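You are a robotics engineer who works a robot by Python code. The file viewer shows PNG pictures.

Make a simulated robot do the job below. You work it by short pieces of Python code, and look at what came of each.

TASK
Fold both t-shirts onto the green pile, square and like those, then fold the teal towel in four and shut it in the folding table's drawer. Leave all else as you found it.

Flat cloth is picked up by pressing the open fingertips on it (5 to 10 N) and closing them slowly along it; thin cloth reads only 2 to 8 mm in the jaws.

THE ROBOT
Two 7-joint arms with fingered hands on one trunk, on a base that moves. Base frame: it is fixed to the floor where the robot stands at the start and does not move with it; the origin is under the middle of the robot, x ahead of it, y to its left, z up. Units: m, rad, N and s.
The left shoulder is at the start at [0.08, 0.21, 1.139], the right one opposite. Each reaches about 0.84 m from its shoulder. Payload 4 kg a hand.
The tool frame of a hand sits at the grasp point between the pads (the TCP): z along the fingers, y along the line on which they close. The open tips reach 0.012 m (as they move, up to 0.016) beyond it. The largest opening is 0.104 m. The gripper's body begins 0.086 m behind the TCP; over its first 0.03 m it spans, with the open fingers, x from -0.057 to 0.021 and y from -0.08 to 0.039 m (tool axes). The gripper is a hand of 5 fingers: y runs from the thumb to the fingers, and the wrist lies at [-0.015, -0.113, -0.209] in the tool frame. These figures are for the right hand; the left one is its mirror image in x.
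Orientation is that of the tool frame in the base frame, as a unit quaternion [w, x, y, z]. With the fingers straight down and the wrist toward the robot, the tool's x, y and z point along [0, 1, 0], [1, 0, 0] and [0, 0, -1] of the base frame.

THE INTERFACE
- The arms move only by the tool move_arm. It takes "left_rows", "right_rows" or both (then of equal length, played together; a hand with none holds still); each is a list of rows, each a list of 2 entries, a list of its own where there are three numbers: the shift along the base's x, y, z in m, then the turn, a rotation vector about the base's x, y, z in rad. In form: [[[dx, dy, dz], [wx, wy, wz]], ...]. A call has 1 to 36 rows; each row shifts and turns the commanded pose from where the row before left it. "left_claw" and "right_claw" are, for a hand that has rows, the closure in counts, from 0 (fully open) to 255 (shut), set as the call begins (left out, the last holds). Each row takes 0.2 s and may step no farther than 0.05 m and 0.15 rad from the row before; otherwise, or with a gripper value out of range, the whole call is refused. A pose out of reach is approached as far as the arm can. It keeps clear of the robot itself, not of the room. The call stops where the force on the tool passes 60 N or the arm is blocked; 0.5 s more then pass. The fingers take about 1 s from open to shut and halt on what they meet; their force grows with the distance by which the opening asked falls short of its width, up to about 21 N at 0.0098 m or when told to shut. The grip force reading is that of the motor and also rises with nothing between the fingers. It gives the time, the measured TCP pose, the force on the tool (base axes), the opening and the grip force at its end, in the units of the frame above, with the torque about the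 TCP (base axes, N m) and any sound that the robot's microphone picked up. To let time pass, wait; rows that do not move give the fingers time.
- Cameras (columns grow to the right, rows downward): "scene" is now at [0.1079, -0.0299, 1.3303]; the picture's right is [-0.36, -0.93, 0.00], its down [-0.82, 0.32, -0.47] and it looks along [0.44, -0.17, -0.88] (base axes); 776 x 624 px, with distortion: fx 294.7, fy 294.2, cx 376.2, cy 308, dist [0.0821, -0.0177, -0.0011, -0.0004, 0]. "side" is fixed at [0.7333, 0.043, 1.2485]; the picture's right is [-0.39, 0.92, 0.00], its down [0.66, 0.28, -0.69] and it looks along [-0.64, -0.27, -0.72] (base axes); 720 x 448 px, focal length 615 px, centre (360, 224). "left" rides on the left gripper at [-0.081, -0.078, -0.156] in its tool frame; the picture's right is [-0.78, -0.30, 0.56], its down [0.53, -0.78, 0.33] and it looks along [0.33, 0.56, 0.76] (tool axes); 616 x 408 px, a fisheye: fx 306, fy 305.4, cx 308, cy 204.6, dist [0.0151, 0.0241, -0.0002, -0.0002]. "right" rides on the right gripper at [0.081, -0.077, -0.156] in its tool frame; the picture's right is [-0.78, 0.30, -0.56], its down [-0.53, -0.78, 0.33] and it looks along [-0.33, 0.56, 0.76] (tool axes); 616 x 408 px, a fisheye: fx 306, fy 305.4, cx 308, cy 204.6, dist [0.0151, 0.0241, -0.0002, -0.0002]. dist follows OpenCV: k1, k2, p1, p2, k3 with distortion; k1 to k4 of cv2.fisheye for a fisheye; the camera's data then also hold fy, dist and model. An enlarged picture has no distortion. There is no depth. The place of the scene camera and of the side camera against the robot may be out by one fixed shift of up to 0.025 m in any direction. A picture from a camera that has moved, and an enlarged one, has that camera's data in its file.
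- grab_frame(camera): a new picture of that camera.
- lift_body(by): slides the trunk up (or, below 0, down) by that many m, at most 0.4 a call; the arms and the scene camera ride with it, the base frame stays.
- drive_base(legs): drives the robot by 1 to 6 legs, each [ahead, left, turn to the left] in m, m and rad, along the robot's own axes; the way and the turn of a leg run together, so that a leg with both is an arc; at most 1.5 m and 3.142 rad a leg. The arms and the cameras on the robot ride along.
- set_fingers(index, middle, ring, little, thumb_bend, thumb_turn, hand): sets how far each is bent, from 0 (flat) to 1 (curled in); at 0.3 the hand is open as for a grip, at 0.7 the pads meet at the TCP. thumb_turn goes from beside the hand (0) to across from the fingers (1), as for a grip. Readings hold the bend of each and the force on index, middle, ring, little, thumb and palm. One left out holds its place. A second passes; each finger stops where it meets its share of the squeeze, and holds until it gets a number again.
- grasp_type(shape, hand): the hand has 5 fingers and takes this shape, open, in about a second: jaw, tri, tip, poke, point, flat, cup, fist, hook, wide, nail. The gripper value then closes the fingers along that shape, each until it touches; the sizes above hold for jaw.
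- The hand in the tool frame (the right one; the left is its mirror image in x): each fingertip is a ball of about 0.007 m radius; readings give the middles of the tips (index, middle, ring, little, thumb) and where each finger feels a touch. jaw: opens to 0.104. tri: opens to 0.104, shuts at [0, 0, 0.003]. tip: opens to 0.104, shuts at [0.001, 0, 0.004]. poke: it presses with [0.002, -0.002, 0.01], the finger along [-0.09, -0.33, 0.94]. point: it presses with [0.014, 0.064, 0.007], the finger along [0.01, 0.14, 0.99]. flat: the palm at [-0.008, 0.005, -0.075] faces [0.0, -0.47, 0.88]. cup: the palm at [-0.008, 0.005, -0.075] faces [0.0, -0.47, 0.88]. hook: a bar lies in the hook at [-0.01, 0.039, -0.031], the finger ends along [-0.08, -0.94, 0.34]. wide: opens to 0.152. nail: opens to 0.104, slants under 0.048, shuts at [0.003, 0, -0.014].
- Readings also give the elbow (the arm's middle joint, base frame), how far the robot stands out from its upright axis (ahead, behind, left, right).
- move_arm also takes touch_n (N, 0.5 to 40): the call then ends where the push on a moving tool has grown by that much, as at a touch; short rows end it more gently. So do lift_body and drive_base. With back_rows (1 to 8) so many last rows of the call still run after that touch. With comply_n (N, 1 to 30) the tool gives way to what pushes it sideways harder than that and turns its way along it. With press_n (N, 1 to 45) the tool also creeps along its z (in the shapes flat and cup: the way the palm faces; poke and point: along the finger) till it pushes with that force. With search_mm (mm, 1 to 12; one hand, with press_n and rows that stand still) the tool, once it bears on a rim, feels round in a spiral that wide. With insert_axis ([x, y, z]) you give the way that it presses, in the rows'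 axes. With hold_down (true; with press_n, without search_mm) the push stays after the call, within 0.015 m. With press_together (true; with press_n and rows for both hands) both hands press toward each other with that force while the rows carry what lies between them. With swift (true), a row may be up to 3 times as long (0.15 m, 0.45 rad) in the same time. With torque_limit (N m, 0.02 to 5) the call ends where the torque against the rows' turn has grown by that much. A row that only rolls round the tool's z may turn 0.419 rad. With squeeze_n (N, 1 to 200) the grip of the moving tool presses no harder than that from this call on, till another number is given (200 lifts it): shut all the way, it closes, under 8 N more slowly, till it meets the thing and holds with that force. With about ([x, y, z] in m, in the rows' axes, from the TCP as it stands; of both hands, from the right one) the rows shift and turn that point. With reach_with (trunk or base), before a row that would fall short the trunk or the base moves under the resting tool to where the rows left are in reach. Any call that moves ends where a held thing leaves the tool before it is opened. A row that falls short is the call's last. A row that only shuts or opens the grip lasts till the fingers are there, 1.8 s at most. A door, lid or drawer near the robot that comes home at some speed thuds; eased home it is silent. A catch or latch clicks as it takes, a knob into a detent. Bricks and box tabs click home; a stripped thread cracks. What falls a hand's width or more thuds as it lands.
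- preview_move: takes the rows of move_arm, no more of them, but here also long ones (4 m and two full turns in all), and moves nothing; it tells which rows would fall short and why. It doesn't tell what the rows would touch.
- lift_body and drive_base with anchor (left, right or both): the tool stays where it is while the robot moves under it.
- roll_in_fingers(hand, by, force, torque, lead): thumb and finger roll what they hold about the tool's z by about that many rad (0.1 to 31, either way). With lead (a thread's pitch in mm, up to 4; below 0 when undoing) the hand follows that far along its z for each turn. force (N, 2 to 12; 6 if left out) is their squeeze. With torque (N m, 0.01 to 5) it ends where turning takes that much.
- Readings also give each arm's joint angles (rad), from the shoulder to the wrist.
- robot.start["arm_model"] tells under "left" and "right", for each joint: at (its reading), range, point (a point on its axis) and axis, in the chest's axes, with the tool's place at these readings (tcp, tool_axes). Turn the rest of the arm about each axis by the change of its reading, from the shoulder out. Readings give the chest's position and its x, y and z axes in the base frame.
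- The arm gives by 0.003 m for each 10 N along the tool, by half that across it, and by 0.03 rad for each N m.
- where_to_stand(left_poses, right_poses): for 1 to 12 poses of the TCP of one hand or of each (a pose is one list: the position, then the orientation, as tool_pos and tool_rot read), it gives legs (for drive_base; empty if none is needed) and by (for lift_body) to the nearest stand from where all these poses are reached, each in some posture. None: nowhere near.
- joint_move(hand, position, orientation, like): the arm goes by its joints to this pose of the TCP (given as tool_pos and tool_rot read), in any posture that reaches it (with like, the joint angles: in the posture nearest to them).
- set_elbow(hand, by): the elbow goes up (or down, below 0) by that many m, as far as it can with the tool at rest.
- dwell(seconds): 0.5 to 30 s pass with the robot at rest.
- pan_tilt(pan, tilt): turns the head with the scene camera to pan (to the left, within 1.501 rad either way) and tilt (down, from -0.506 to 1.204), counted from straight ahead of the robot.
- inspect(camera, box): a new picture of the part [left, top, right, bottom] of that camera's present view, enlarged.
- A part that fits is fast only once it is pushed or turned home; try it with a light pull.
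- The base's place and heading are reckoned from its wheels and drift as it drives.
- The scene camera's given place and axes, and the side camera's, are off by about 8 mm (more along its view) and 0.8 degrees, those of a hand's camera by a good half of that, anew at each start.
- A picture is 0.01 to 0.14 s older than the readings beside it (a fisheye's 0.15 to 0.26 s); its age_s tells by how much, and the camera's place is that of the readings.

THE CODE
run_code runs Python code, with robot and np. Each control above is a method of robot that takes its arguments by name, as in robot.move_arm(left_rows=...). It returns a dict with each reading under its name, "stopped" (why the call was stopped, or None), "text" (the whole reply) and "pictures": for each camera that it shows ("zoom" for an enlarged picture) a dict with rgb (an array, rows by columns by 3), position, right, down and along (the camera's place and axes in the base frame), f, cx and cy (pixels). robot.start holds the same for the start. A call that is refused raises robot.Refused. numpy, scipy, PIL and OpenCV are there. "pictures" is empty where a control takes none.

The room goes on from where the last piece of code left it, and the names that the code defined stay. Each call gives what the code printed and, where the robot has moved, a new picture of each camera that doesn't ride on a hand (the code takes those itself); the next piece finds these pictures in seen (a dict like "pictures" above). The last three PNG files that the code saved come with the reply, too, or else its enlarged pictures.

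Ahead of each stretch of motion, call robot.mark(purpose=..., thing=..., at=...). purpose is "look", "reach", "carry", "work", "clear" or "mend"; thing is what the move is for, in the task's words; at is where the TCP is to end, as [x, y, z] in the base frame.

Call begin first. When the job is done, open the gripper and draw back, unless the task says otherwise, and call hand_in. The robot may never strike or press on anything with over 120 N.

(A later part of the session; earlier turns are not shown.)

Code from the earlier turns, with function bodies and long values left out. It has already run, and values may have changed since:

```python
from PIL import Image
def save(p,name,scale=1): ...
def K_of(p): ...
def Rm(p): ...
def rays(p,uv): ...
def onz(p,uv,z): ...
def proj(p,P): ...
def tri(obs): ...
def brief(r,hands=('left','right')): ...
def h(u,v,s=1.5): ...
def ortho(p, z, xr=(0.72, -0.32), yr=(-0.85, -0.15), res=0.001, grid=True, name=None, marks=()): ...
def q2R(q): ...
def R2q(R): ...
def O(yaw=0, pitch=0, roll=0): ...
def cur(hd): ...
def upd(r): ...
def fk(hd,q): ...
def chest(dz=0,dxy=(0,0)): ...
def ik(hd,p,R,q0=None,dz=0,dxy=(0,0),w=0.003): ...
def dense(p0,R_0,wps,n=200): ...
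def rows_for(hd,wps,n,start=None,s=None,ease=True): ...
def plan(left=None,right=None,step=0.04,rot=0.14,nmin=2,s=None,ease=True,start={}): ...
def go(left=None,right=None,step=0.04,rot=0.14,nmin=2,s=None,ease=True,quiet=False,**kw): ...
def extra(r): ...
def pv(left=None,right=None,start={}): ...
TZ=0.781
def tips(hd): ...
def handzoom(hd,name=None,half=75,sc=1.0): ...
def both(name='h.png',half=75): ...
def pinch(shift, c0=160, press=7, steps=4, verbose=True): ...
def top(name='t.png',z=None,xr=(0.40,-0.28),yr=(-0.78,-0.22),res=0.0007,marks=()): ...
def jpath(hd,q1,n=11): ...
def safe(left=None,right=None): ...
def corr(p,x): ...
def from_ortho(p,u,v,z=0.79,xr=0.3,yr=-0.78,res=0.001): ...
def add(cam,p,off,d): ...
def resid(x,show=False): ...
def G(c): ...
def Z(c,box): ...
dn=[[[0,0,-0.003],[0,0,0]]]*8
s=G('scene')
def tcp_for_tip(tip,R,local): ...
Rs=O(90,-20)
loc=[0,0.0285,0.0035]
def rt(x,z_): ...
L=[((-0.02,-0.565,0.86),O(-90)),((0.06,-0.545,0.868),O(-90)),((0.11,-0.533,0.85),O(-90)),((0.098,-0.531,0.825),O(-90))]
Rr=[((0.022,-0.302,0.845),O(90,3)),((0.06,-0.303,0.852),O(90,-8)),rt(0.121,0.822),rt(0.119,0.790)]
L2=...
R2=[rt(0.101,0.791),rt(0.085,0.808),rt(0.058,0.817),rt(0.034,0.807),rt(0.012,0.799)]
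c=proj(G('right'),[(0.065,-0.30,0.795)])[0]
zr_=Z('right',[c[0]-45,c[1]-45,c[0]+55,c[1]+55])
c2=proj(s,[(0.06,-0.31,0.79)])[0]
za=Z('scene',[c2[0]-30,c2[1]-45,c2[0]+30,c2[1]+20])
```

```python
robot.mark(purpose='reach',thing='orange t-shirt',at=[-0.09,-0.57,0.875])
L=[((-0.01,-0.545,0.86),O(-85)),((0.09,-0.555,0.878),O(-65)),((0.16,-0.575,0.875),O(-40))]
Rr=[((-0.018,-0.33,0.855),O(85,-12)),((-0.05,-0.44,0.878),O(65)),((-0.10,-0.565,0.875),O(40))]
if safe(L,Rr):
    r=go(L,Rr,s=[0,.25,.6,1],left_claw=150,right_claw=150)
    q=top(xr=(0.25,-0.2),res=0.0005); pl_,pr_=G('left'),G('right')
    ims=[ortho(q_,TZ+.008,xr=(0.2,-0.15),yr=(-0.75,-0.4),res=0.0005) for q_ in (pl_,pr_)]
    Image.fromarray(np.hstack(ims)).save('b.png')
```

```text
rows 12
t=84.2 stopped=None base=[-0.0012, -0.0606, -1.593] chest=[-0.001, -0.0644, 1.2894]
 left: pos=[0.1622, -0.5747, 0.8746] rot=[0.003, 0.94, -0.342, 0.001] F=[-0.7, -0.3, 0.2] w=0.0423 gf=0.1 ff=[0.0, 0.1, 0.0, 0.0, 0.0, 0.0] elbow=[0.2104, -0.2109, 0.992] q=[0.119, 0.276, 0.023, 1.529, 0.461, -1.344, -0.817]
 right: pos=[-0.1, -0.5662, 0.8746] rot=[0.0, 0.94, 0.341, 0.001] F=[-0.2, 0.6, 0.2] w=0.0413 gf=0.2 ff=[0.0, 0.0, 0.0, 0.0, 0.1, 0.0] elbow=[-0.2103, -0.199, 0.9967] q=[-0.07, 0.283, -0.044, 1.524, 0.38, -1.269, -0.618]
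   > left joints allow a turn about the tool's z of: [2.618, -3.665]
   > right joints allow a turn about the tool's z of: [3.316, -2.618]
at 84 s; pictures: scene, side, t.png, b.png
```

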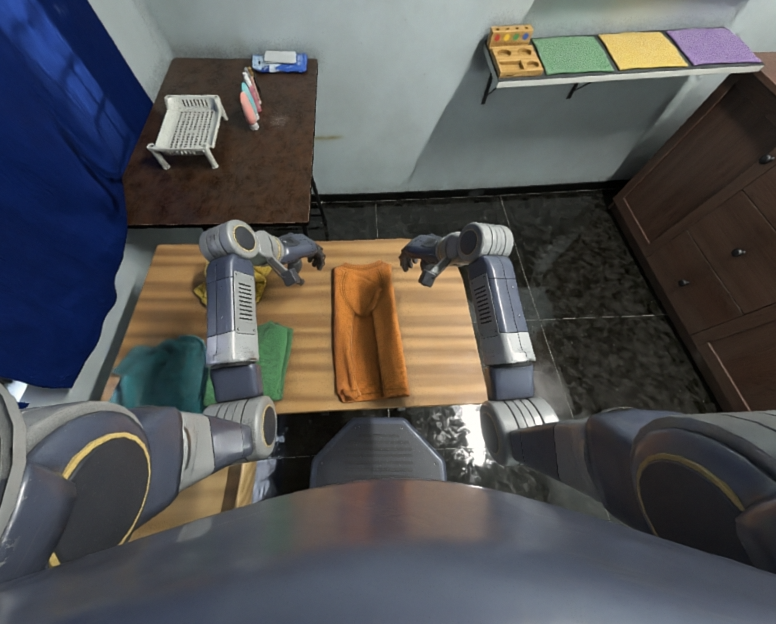

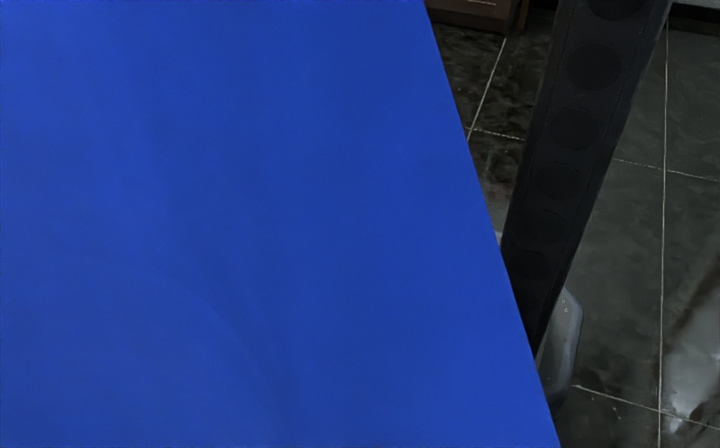

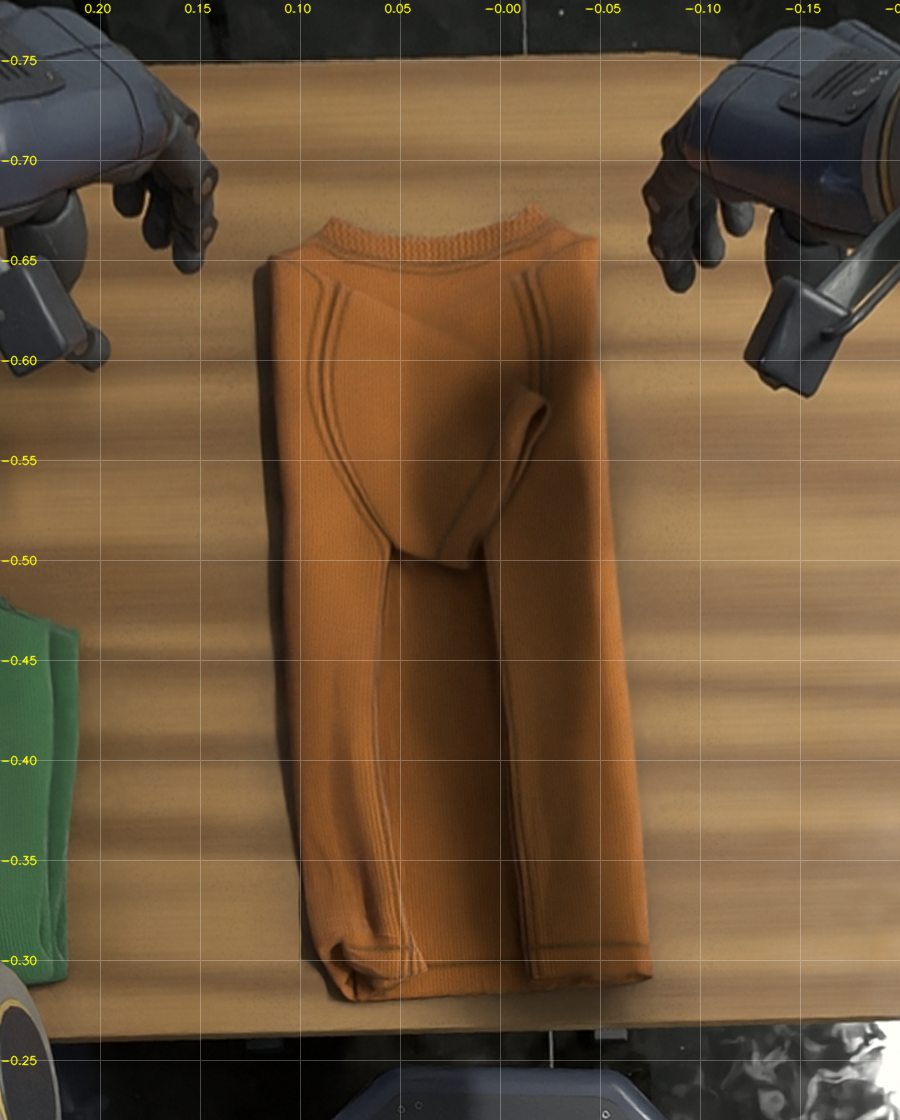

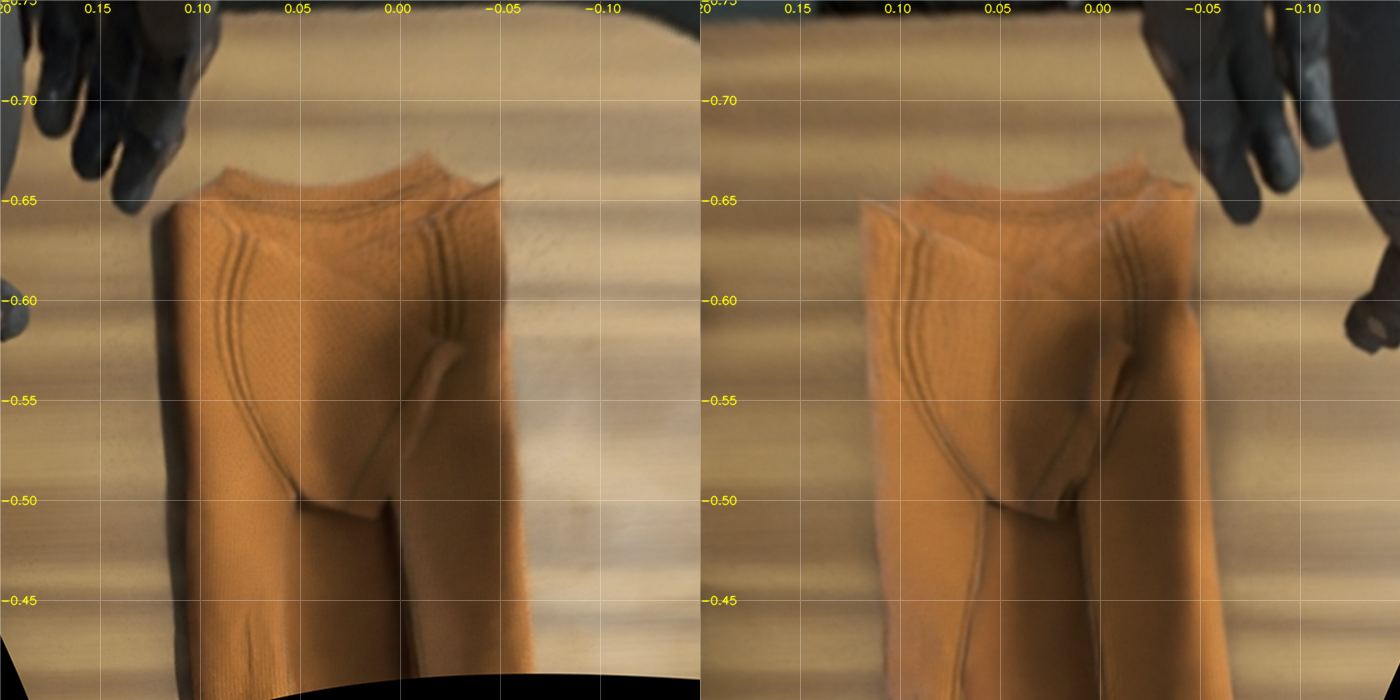

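```python
ax=np.array([-0.061,0.998])   # strip axis, collar -> hem
nx=np.array([0.998,0.061])
def sp(a,b,z_): 
    p=np.array([0.0315,-0.625])+a*ax+b*nx; return (p[0],p[1],z_)
for half,yw,rl in ((0.057,28,8),(0.06,28,8),(0.057,22,12)):
    OL=lambda pt: O(-yw+3.5,pt,-rl); OR=lambda pt: O(yw+3.5,pt,rl)
    L=[(sp(0,half,0.83),OL(0)),(sp(0,half,0.797),OL(0)),(sp(0.15,half,0.91),OL(15)),(sp(0.29,half,0.83),OL(30)),(sp(0.37,half,0.82),OL(0))]
    Rr=[(sp(0,-half,0.83),OR(0)),(sp(0,-half,0.797),OR(0)),(sp(0.15,-half,0.91),OR(15)),(sp(0.29,-half,0.83),OR(30)),(sp(0.37,-half,0.82),OR(0))]
    print(half,yw,rl); pv(L,Rr)
```

```text
0.057 28 8
every row is in reach
left fingertips at the last pose, as now bent (base frame): [[0.047, -0.276, 0.817], [0.061, -0.284, 0.814], [0.077, -0.291, 0.816], [0.091, -0.299, 0.826], [0.076, -0.225, 0.817]]
right fingertips at the last pose, as now bent (base frame): [[-0.027, -0.28, 0.818], [-0.041, -0.289, 0.815], [-0.056, -0.298, 0.816], [-0.069, -0.308, 0.827], [-0.062, -0.234, 0.818]]
0.06 28 8
every row is in reach
left fingertips at the last pose, as now bent (base frame): [[0.05, -0.275, 0.817], [0.065, -0.283, 0.814], [0.08, -0.291, 0.816], [0.095, -0.299, 0.826], [0.079, -0.225, 0.817]]
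right fingertips at the last pose, as now bent (base frame): [[-0.03, -0.28, 0.817], [-0.044, -0.29, 0.815], [-0.059, -0.299, 0.816], [-0.072, -0.308, 0.827], [-0.065, -0.235, 0.817]]
0.057 22 12
every row is in reach
left fingertips at the last pose, as now bent (base frame): [[0.049, -0.277, 0.817], [0.064, -0.283, 0.813], [0.081, -0.289, 0.814], [0.096, -0.296, 0.823], [0.073, -0.224, 0.817]]
right fingertips at the last pose, as now bent (base frame): [[-0.029, -0.282, 0.818], [-0.044, -0.29, 0.815], [-0.059, -0.297, 0.814], [-0.075, -0.305, 0.824], [-0.059, -0.233, 0.818]]
at 84 s; pictures: scene, side
```

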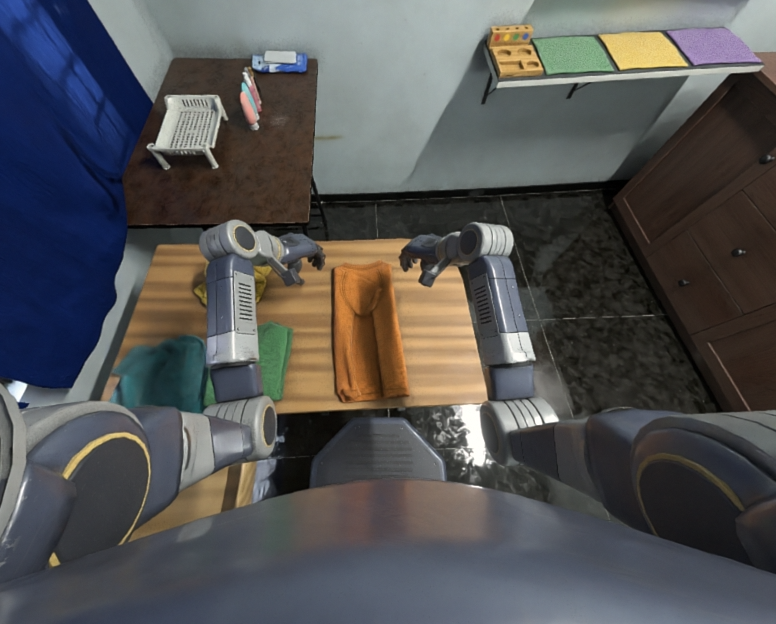

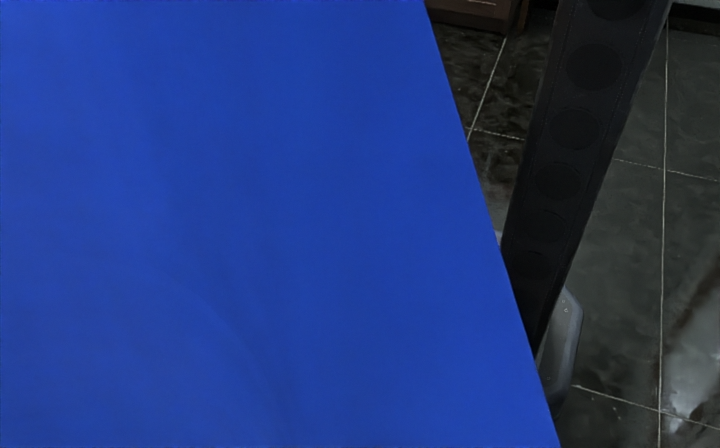

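```python
half=0.058
OL=lambda pt: O(-20+3.5,pt,-9); OR=lambda pt: O(20+3.5,pt,9)
robot.mark(purpose='reach',thing='orange t-shirt',at=list(sp(0,-half,0.797)))
L=[(sp(0.005,half+0.008,0.842),OL(0)),(sp(0,half,0.812),OL(0))]
Rr=[(sp(0.005,-half-0.008,0.842),OR(0)),(sp(0,-half,0.812),OR(0))]
if safe(L,Rr):
    r=go(L,Rr,s=[0,.72,1],left_claw=165,right_claw=165,step=0.03)
    r=upd(robot.move_arm(left_rows=dn,right_rows=dn,touch_n=2.5)); brief(r)
    hl,hr=both(); print(tips('left').round(3),tips('right').round(3))
```

```text
rows 6
t=85.9 stopped=None base=[-0.0012, -0.0606, -1.593] chest=[-0.0004, -0.0641, 1.2893]
 left: pos=[0.0896, -0.6226, 0.8125] rot=[-0.012, 0.986, -0.146, -0.074] F=[0.7, -0.9, 0.1] w=0.0357 gf=0.1 ff=[0.0, 0.0, 0.1, 0.0, 0.0, 0.0] elbow=[0.1979, -0.2246, 0.9986] q=[-0.082, 0.337, -0.002, 1.227, 0.281, -0.958, -0.225]
 right: pos=[-0.026, -0.6283, 0.8125] rot=[-0.017, 0.976, 0.205, 0.074] F=[1.0, 0.2, 0.2] w=0.0377 gf=0.0 ff=[0.0, 0.0, 0.0, 0.1, 0.0, 0.1] elbow=[-0.192, -0.2506, 1.0127] q=[-0.237, 0.464, -0.045, 1.061, 0.293, -0.915, -0.208]
   > left joints allow a turn about the tool's z of: [1.396, -2.094]
   > right joints allow a turn about the tool's z of: [1.745, -1.222]
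t=87.9 stopped=stopped in row 8 (left hand): the force on the tool changed by as much as was asked; the commanded pose now lies on the row's line, as far along as the tool got base=[-0.0012, -0.0606, -1.593] chest=[-0.0004, -0.064, 1.2892]
 left: pos=[0.0893, -0.6216, 0.7957] rot=[-0.013, 0.986, -0.146, -0.074] F=[0.5, 0.6, 0.7] w=0.0366 gf=0.1 ff=[0.0, 0.0, 0.1, 0.0, 0.0, 0.0] elbow=[0.1979, -0.2246, 0.9986] q=[-0.082, 0.337, -0.002, 1.176, 0.291, -0.909, -0.243]
 right: pos=[-0.0246, -0.6275, 0.7964] rot=[-0.016, 0.976, 0.205, 0.073] F=[0.0, -1.0, 2.5] w=0.0361 gf=0.0 ff=[0.1, 0.0, 0.1, 0.0, 0.0, 0.1] elbow=[-0.1881, -0.2514, 1.0155] q=[-0.239, 0.468, -0.045, 1.005, 0.304, -0.864, -0.223]
[[ 0.075 -0.644  0.792]
 [ 0.092 -0.649  0.79 ]
 [ 0.109 -0.654  0.791]
 [ 0.124 -0.661  0.801]
 [ 0.096 -0.597  0.793]] [[-0.008 -0.647  0.793]
 [-0.023 -0.654  0.79 ]
 [-0.039 -0.663  0.791]
 [-0.054 -0.671  0.802]
 [-0.035 -0.603  0.794]]
at 88 s; pictures: scene, side, h.png
```

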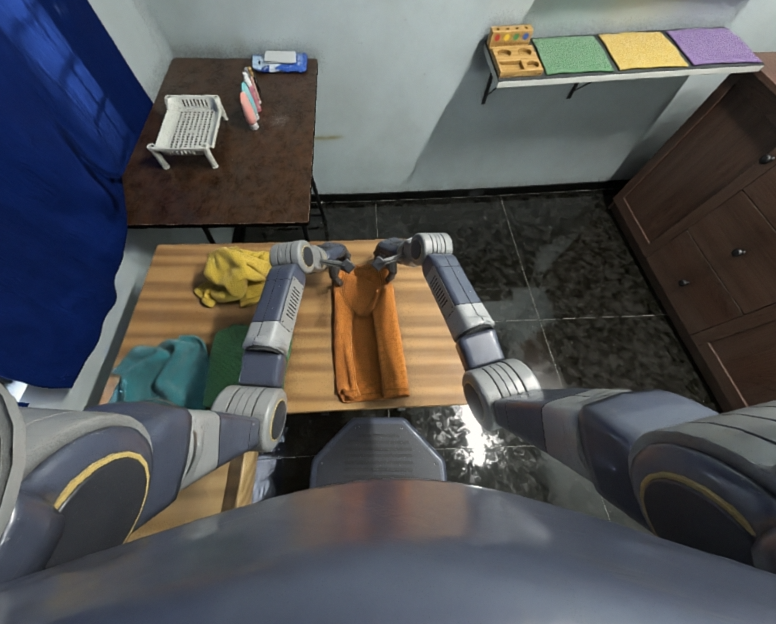

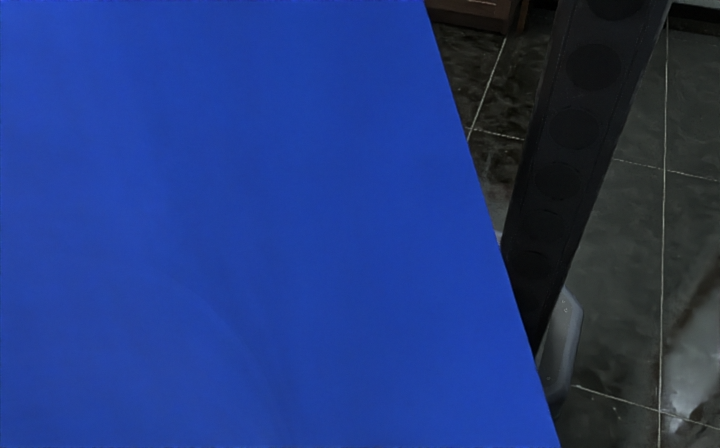

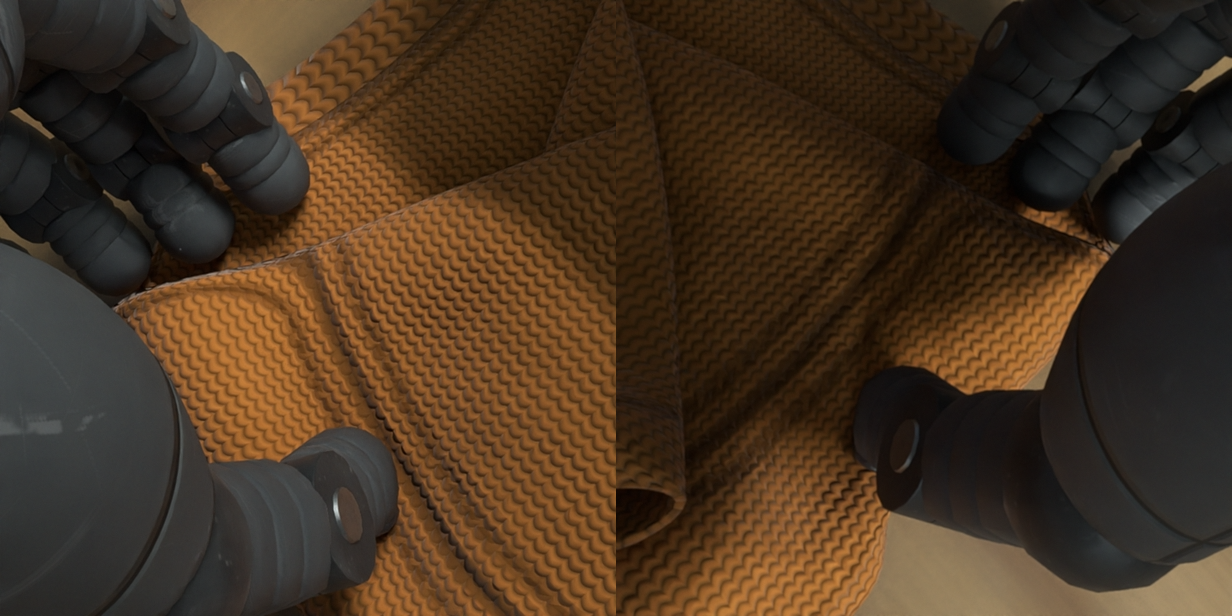

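```python
robot.mark(purpose='work',thing='orange t-shirt',at=list(sp(0.016,-half,0.795)))
r=pinch({'left':tuple(0.016*ax),'right':tuple(0.016*ax)},c0=165,steps=3)
hl,hr=both(half=90)
```

```text
t=88.8 stopped=None base=[-0.0011, -0.0606, -1.593] chest=[-0.0012, -0.0622, 1.2898]
 left: pos=[0.0877, -0.622, 0.7952] rot=[-0.01, 0.987, -0.145, -0.074] F=[1.5, 1.2, 7.5] w=0.0356 gf=0.0 ff=[0.0, 0.0, 0.1, 0.0, 0.0, 0.0] elbow=[0.1986, -0.2261, 1.0013] q=[-0.084, 0.339, -0.002, 1.166, 0.291, -0.899, -0.243]
 right: pos=[-0.0253, -0.6291, 0.7946] rot=[-0.016, 0.976, 0.205, 0.073] F=[-0.6, -1.1, 6.1] w=0.0368 gf=0.0 ff=[0.0, 0.1, 0.1, 0.0, 0.0, 0.0] elbow=[-0.1891, -0.2527, 1.0118] q=[-0.239, 0.471, -0.045, 0.993, 0.305, -0.857, -0.229]
   > left joints allow a turn about the tool's z of: [1.396, -1.92]
   > right joints allow a turn about the tool's z of: [1.745, -1.047]
195 89.7 None [('left', [0.0868, -0.6183, 0.7928], [-0.4, -0.7, 2.2], 0.0223, 5.6, [0.0, 0.0, 0.3, 0.0, 0.0, 0.0]), ('right', [-0.0257, -0.6242, 0.7934], [-0.9, -1.3, 3.8], 0.0248, 11.3, [0.0, 0.0, 0.0, 0.0, 0.1, 0.1])]
225 90.9 None [('left', [0.0858, -0.6118, 0.7925], [-0.4, -1.8, 5.4], 0.0137, 6.7, [0.0, 0.1, 0.0, 0.1, 0.1, 0.0]), ('right', [-0.0248, -0.6186, 0.7932], [0.1, -1.5, 5.5], 0.0132, 6.8, [0.0, 0.1, 0.0, 0.0, 0.0, 0.1])]
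255 91.9 None [('left', [0.0875, -0.6079, 0.7936], [-0.4, -1.9, 5.4], 0.0088, 21.6, [0.1, 0.0, 0.0, 0.1, 0.1, 0.0]), ('right', [-0.0255, -0.6155, 0.7924], [-0.2, -2.5, 6.8], 0.0069, 20.9, [0.0, 0.1, 0.0, 0.0, 0.0, 0.0])]
at 92 s; pictures: scene, side, h.png
```

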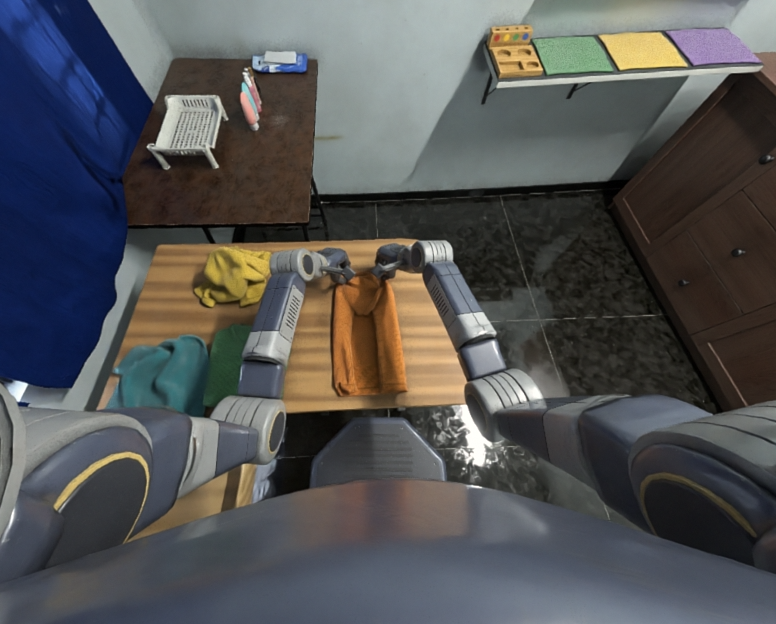

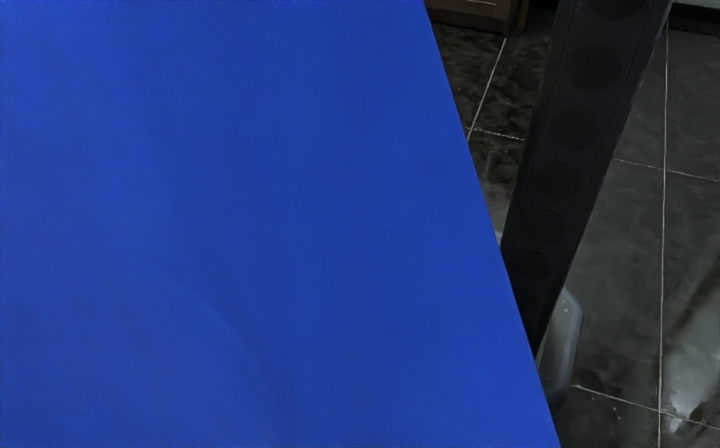

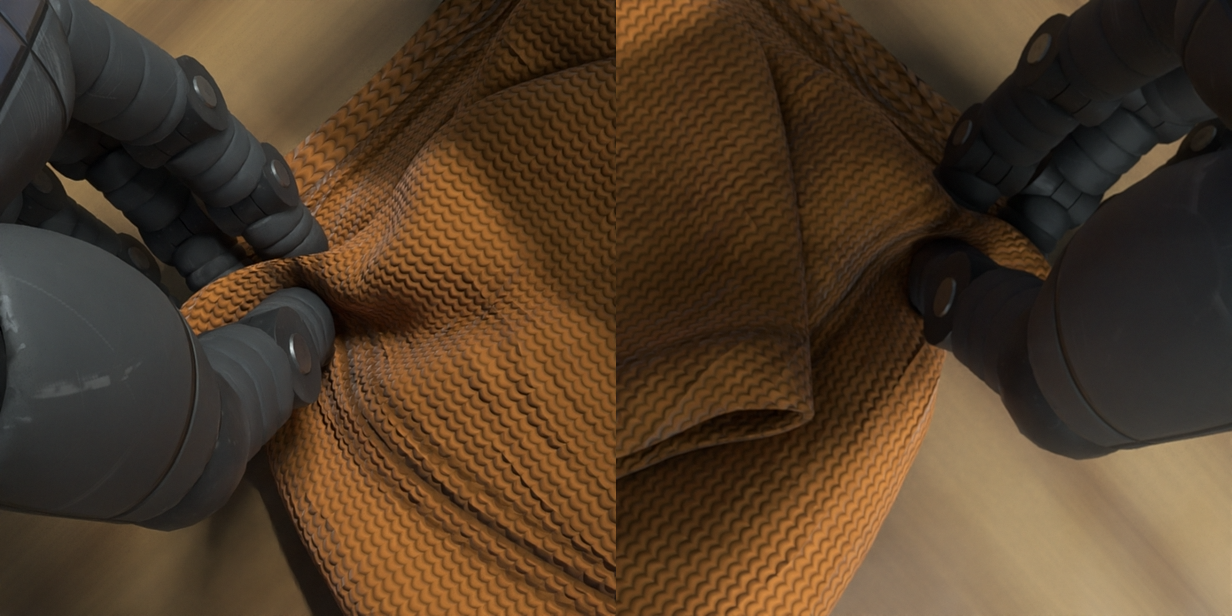

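```python
q=top('a.png',xr=(0.25,-0.2),res=0.0007)
hf=0.0575
robot.mark(purpose='work',thing='orange t-shirt',at=list(sp(0.275,-hf,0.825)))
A=[(0.026,0.835,3),(0.07,0.882,9),(0.13,0.905,15)]
L=[(sp(a,hf,z_),OL(pt)) for a,z_,pt in A]; Rr=[(sp(a,-hf,z_),OR(pt)) for a,z_,pt in A]
if safe(L,Rr):
    r=go(L,Rr,step=0.025,s=[0,.27,.65,1])
    a,b=G('left'),G('right'); Image.fromarray(np.hstack([a['rgb'],b['rgb']])).resize((1848,612),Image.LANCZOS).save('h.png'); q=top(xr=(0.25,-0.2),res=0.0007)
```

```text
rows 9
t=94.2 stopped=None base=[-0.0012, -0.0606, -1.593] chest=[-0.0021, -0.062, 1.2892]
 left: pos=[0.0788, -0.4884, 0.9012] rot=[0.114, 0.977, -0.152, -0.093] F=[-0.6, 0.0, 1.5] w=0.0038 gf=20.8 ff=[0.0, 0.0, 0.1, 0.1, 0.0, 0.0] elbow=[0.2187, -0.0575, 1.0012] q=[-0.117, -0.234, -0.031, 1.97, 0.274, -0.864, -0.166]
 right: pos=[-0.0341, -0.4955, 0.9027] rot=[0.11, 0.965, 0.213, 0.104] F=[0.6, -0.1, 0.5] w=0.0048 gf=21.5 ff=[0.1, 0.0, 0.1, 0.0, 0.0, 0.0] elbow=[-0.2276, -0.0858, 0.9918] q=[-0.253, -0.101, -0.063, 1.868, 0.288, -0.888, -0.169]
   > left joints allow a turn about the tool's z of: [4.887, -1.745]
   > right joints allow a turn about the tool's z of: [1.92, -3.84]
at 95 s; pictures: scene, side, a.png, h.png, t.png
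```

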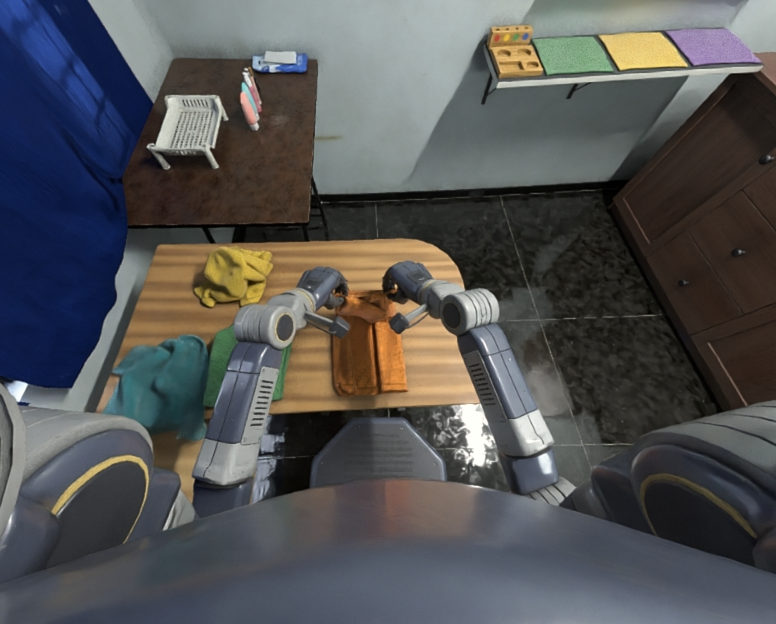

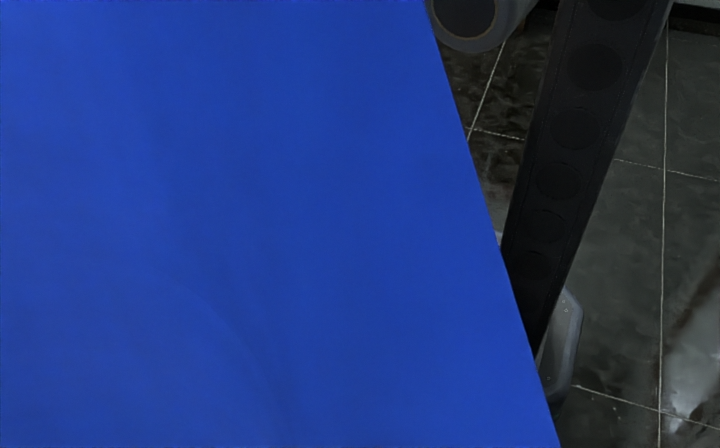

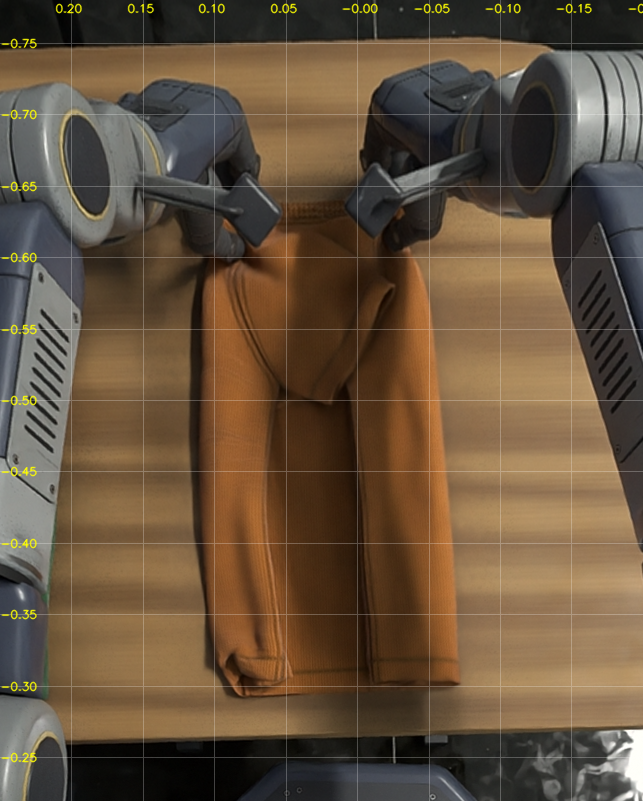

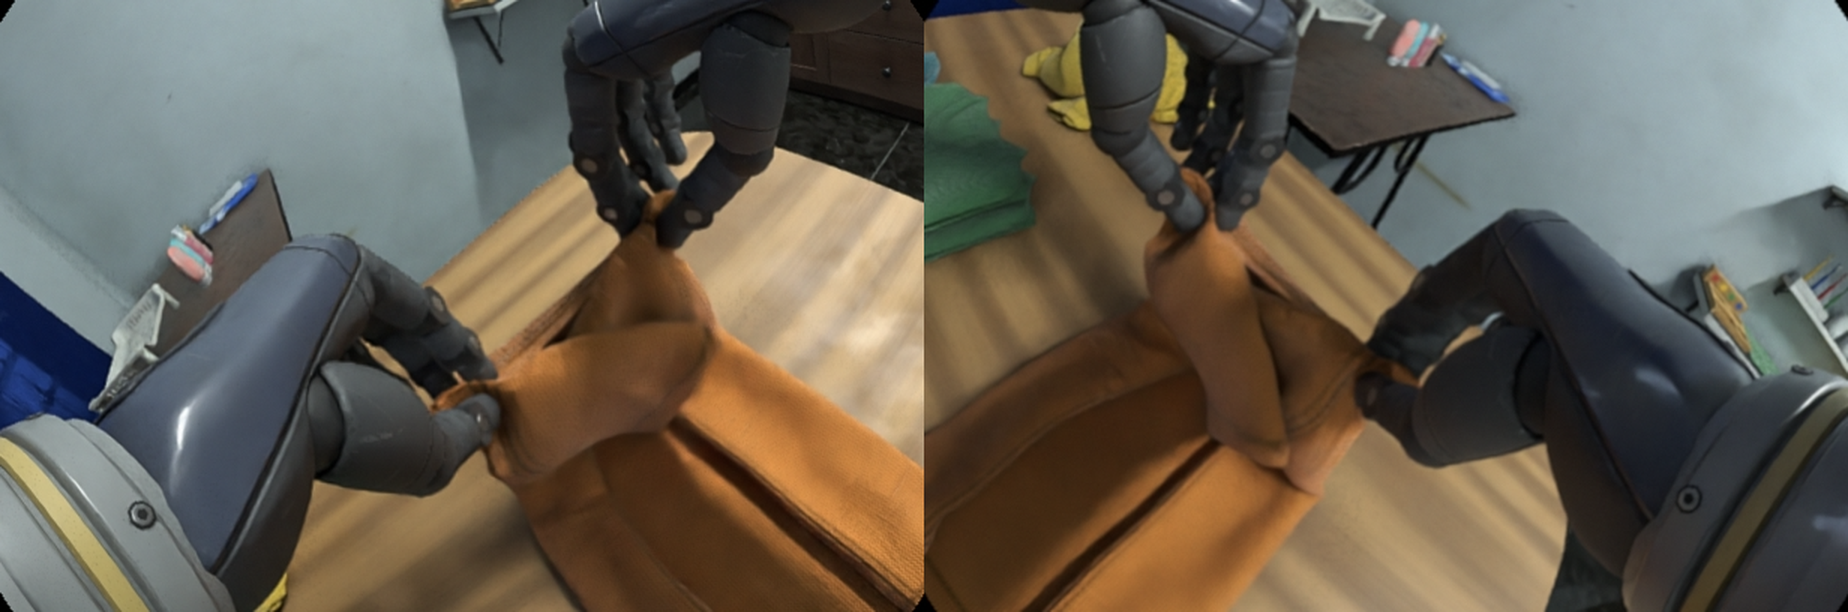

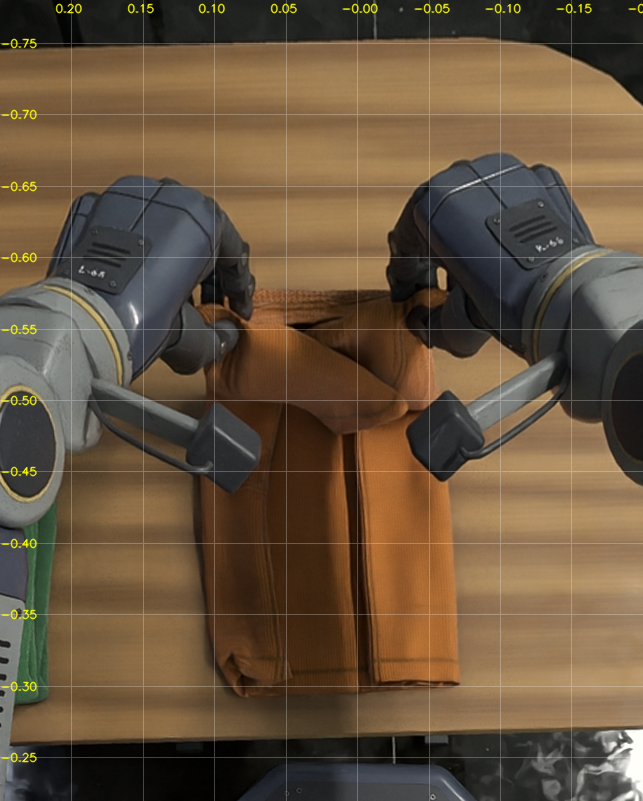

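```python
A=[(0.19,0.893,19),(0.245,0.858,22),(0.274,0.822,24)]
L=[(sp(a,hf,z_),OL(pt)) for a,z_,pt in A]; Rr=[(sp(a,-hf,z_),OR(pt)) for a,z_,pt in A]
if safe(L,Rr):
    r=go(L,Rr,step=0.025,s=[0,.36,.72,1])
    a,b=G('left'),G('right'); Image.fromarray(np.hstack([a['rgb'],b['rgb']])).resize((1848,612),Image.LANCZOS).save('h.png'); q=top(xr=(0.25,-0.2),res=0.0007)
```

```text
rows 10
t=97.6 stopped=None base=[-0.0012, -0.0606, -1.593] chest=[-0.0011, -0.061, 1.2894]
 left: pos=[0.0741, -0.35, 0.8229] rot=[0.193, 0.963, -0.155, -0.106] F=[-0.2, -0.5, -0.2] w=0.0026 gf=21.1 ff=[0.0, 0.0, 0.1, 0.1, 0.1, 0.0] elbow=[0.2824, 0.0651, 1.089] q=[-0.323, -0.777, -0.075, 1.847, 0.412, 0.0, -0.307]
 right: pos=[-0.0418, -0.3555, 0.8212] rot=[0.186, 0.952, 0.212, 0.117] F=[-0.4, -1.1, -0.1] w=0.0047 gf=20.8 ff=[0.0, 0.0, 0.1, 0.1, 0.0, 0.0] elbow=[-0.2942, 0.0458, 1.0632] q=[-0.431, -0.656, -0.087, 1.817, 0.374, -0.103, -0.29]
   > left joints allow a turn about the tool's z of: [1.222, -0.349]
   > right joints allow a turn about the tool's z of: [0.524, -0.873]
at 98 s; pictures: scene, side, h.png, t.png
```

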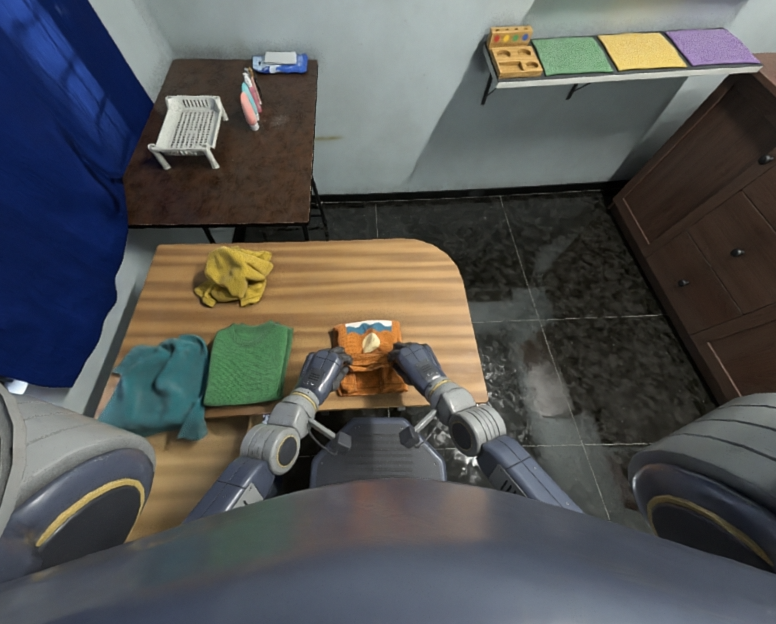

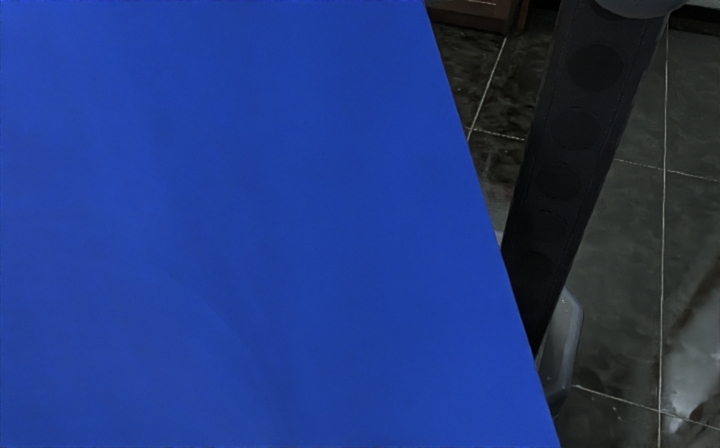

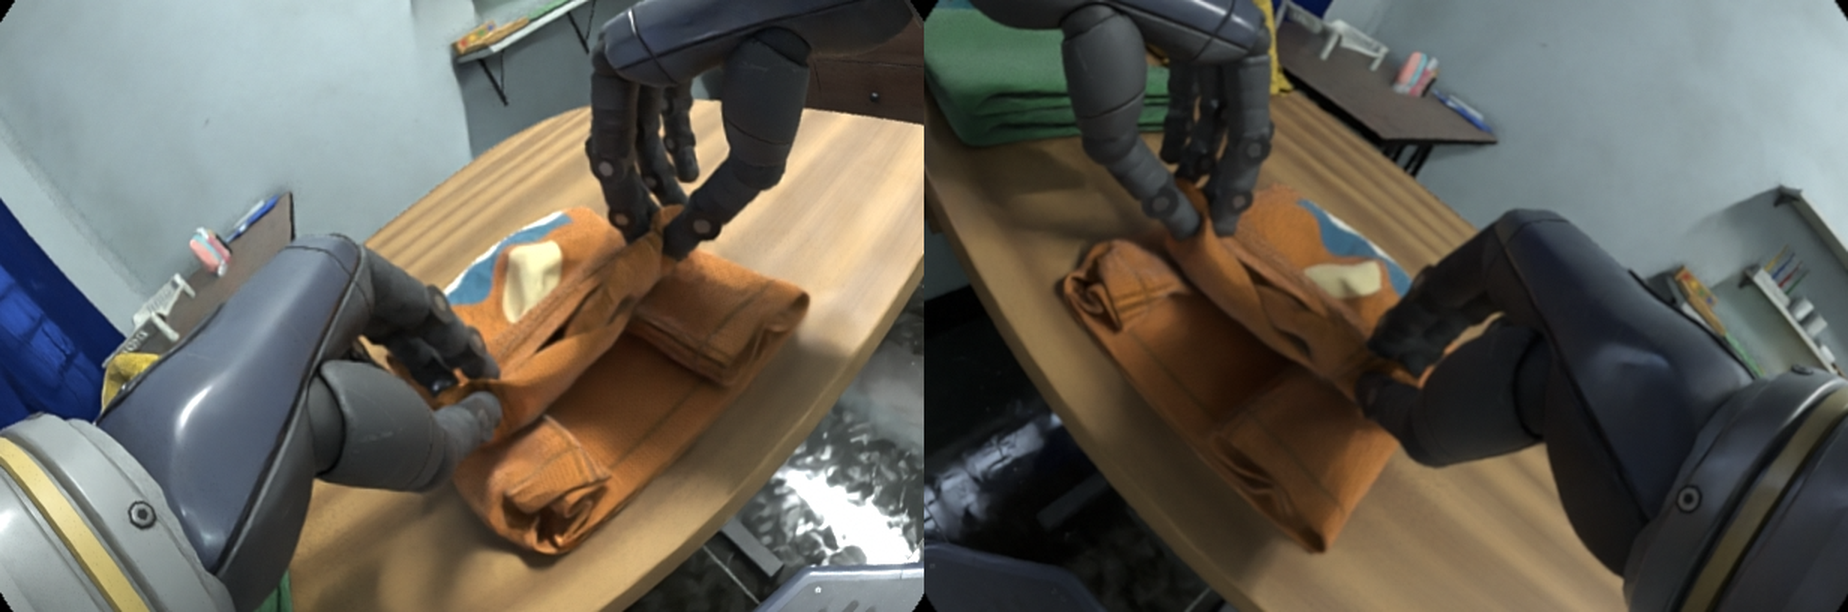

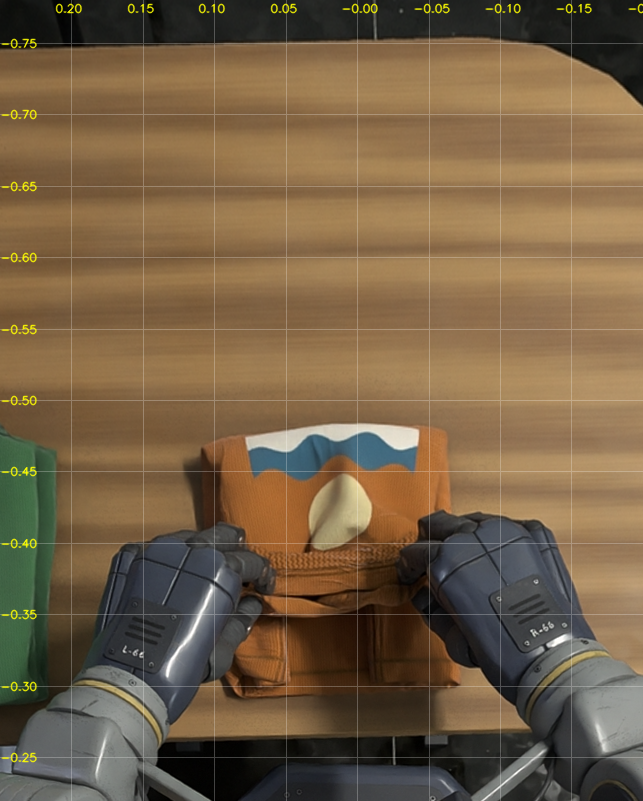

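```python
robot.mark(purpose='work',thing='orange t-shirt',at=list(sp(0.27,-hf,0.83)))
L=[(sp(0.272,hf,0.83),OL(16))]; Rr=[(sp(0.272,-hf,0.83),OR(16))]
r=go(L,Rr,nmin=4,left_claw=90,right_claw=90)
a,b=G('left'),G('right'); Image.fromarray(np.hstack([a['rgb'],b['rgb']])).resize((1848,612),Image.LANCZOS).save('h.png'); q=top(xr=(0.2,-0.15),yr=(-0.55,-0.22),res=0.0004)
print(tips('left').round(3),tips('right').round(3))
```

```text
rows 4
t=98.9 stopped=None base=[-0.0012, -0.0606, -1.593] chest=[-0.0013, -0.0612, 1.2894]
 left: pos=[0.0713, -0.3494, 0.8292] rot=[0.127, 0.976, -0.15, -0.097] F=[0.7, 0.3, 0.2] w=0.0663 gf=0.2 ff=[0.1, 0.0, 0.0, 0.0, 0.0, 0.0] elbow=[0.2466, 0.0722, 1.0844] q=[-0.134, -0.759, -0.133, 1.948, 0.335, -0.288, -0.318]
 right: pos=[-0.0424, -0.3569, 0.8297] rot=[0.121, 0.964, 0.213, 0.105] F=[-0.1, 0.2, -0.7] w=0.0683 gf=0.0 ff=[0.0, 0.1, 0.0, 0.0, 0.1, 0.0] elbow=[-0.2614, 0.0503, 1.0599] q=[-0.276, -0.621, -0.145, 1.915, 0.288, -0.393, -0.265]
   > left joints allow a turn about the tool's z of: [1.047, -0.349]
   > right joints allow a turn about the tool's z of: [0.349, -1.92]
[[ 0.054 -0.387  0.838]
 [ 0.07  -0.391  0.835]
 [ 0.085 -0.397  0.838]
 [ 0.102 -0.397  0.845]
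 [ 0.082 -0.311  0.815]] [[-0.02  -0.391  0.839]
 [-0.036 -0.397  0.835]
 [-0.05  -0.405  0.837]
 [-0.067 -0.411  0.847]
 [-0.058 -0.321  0.815]]
at 99 s; pictures: scene, side, h.png, t.png
```

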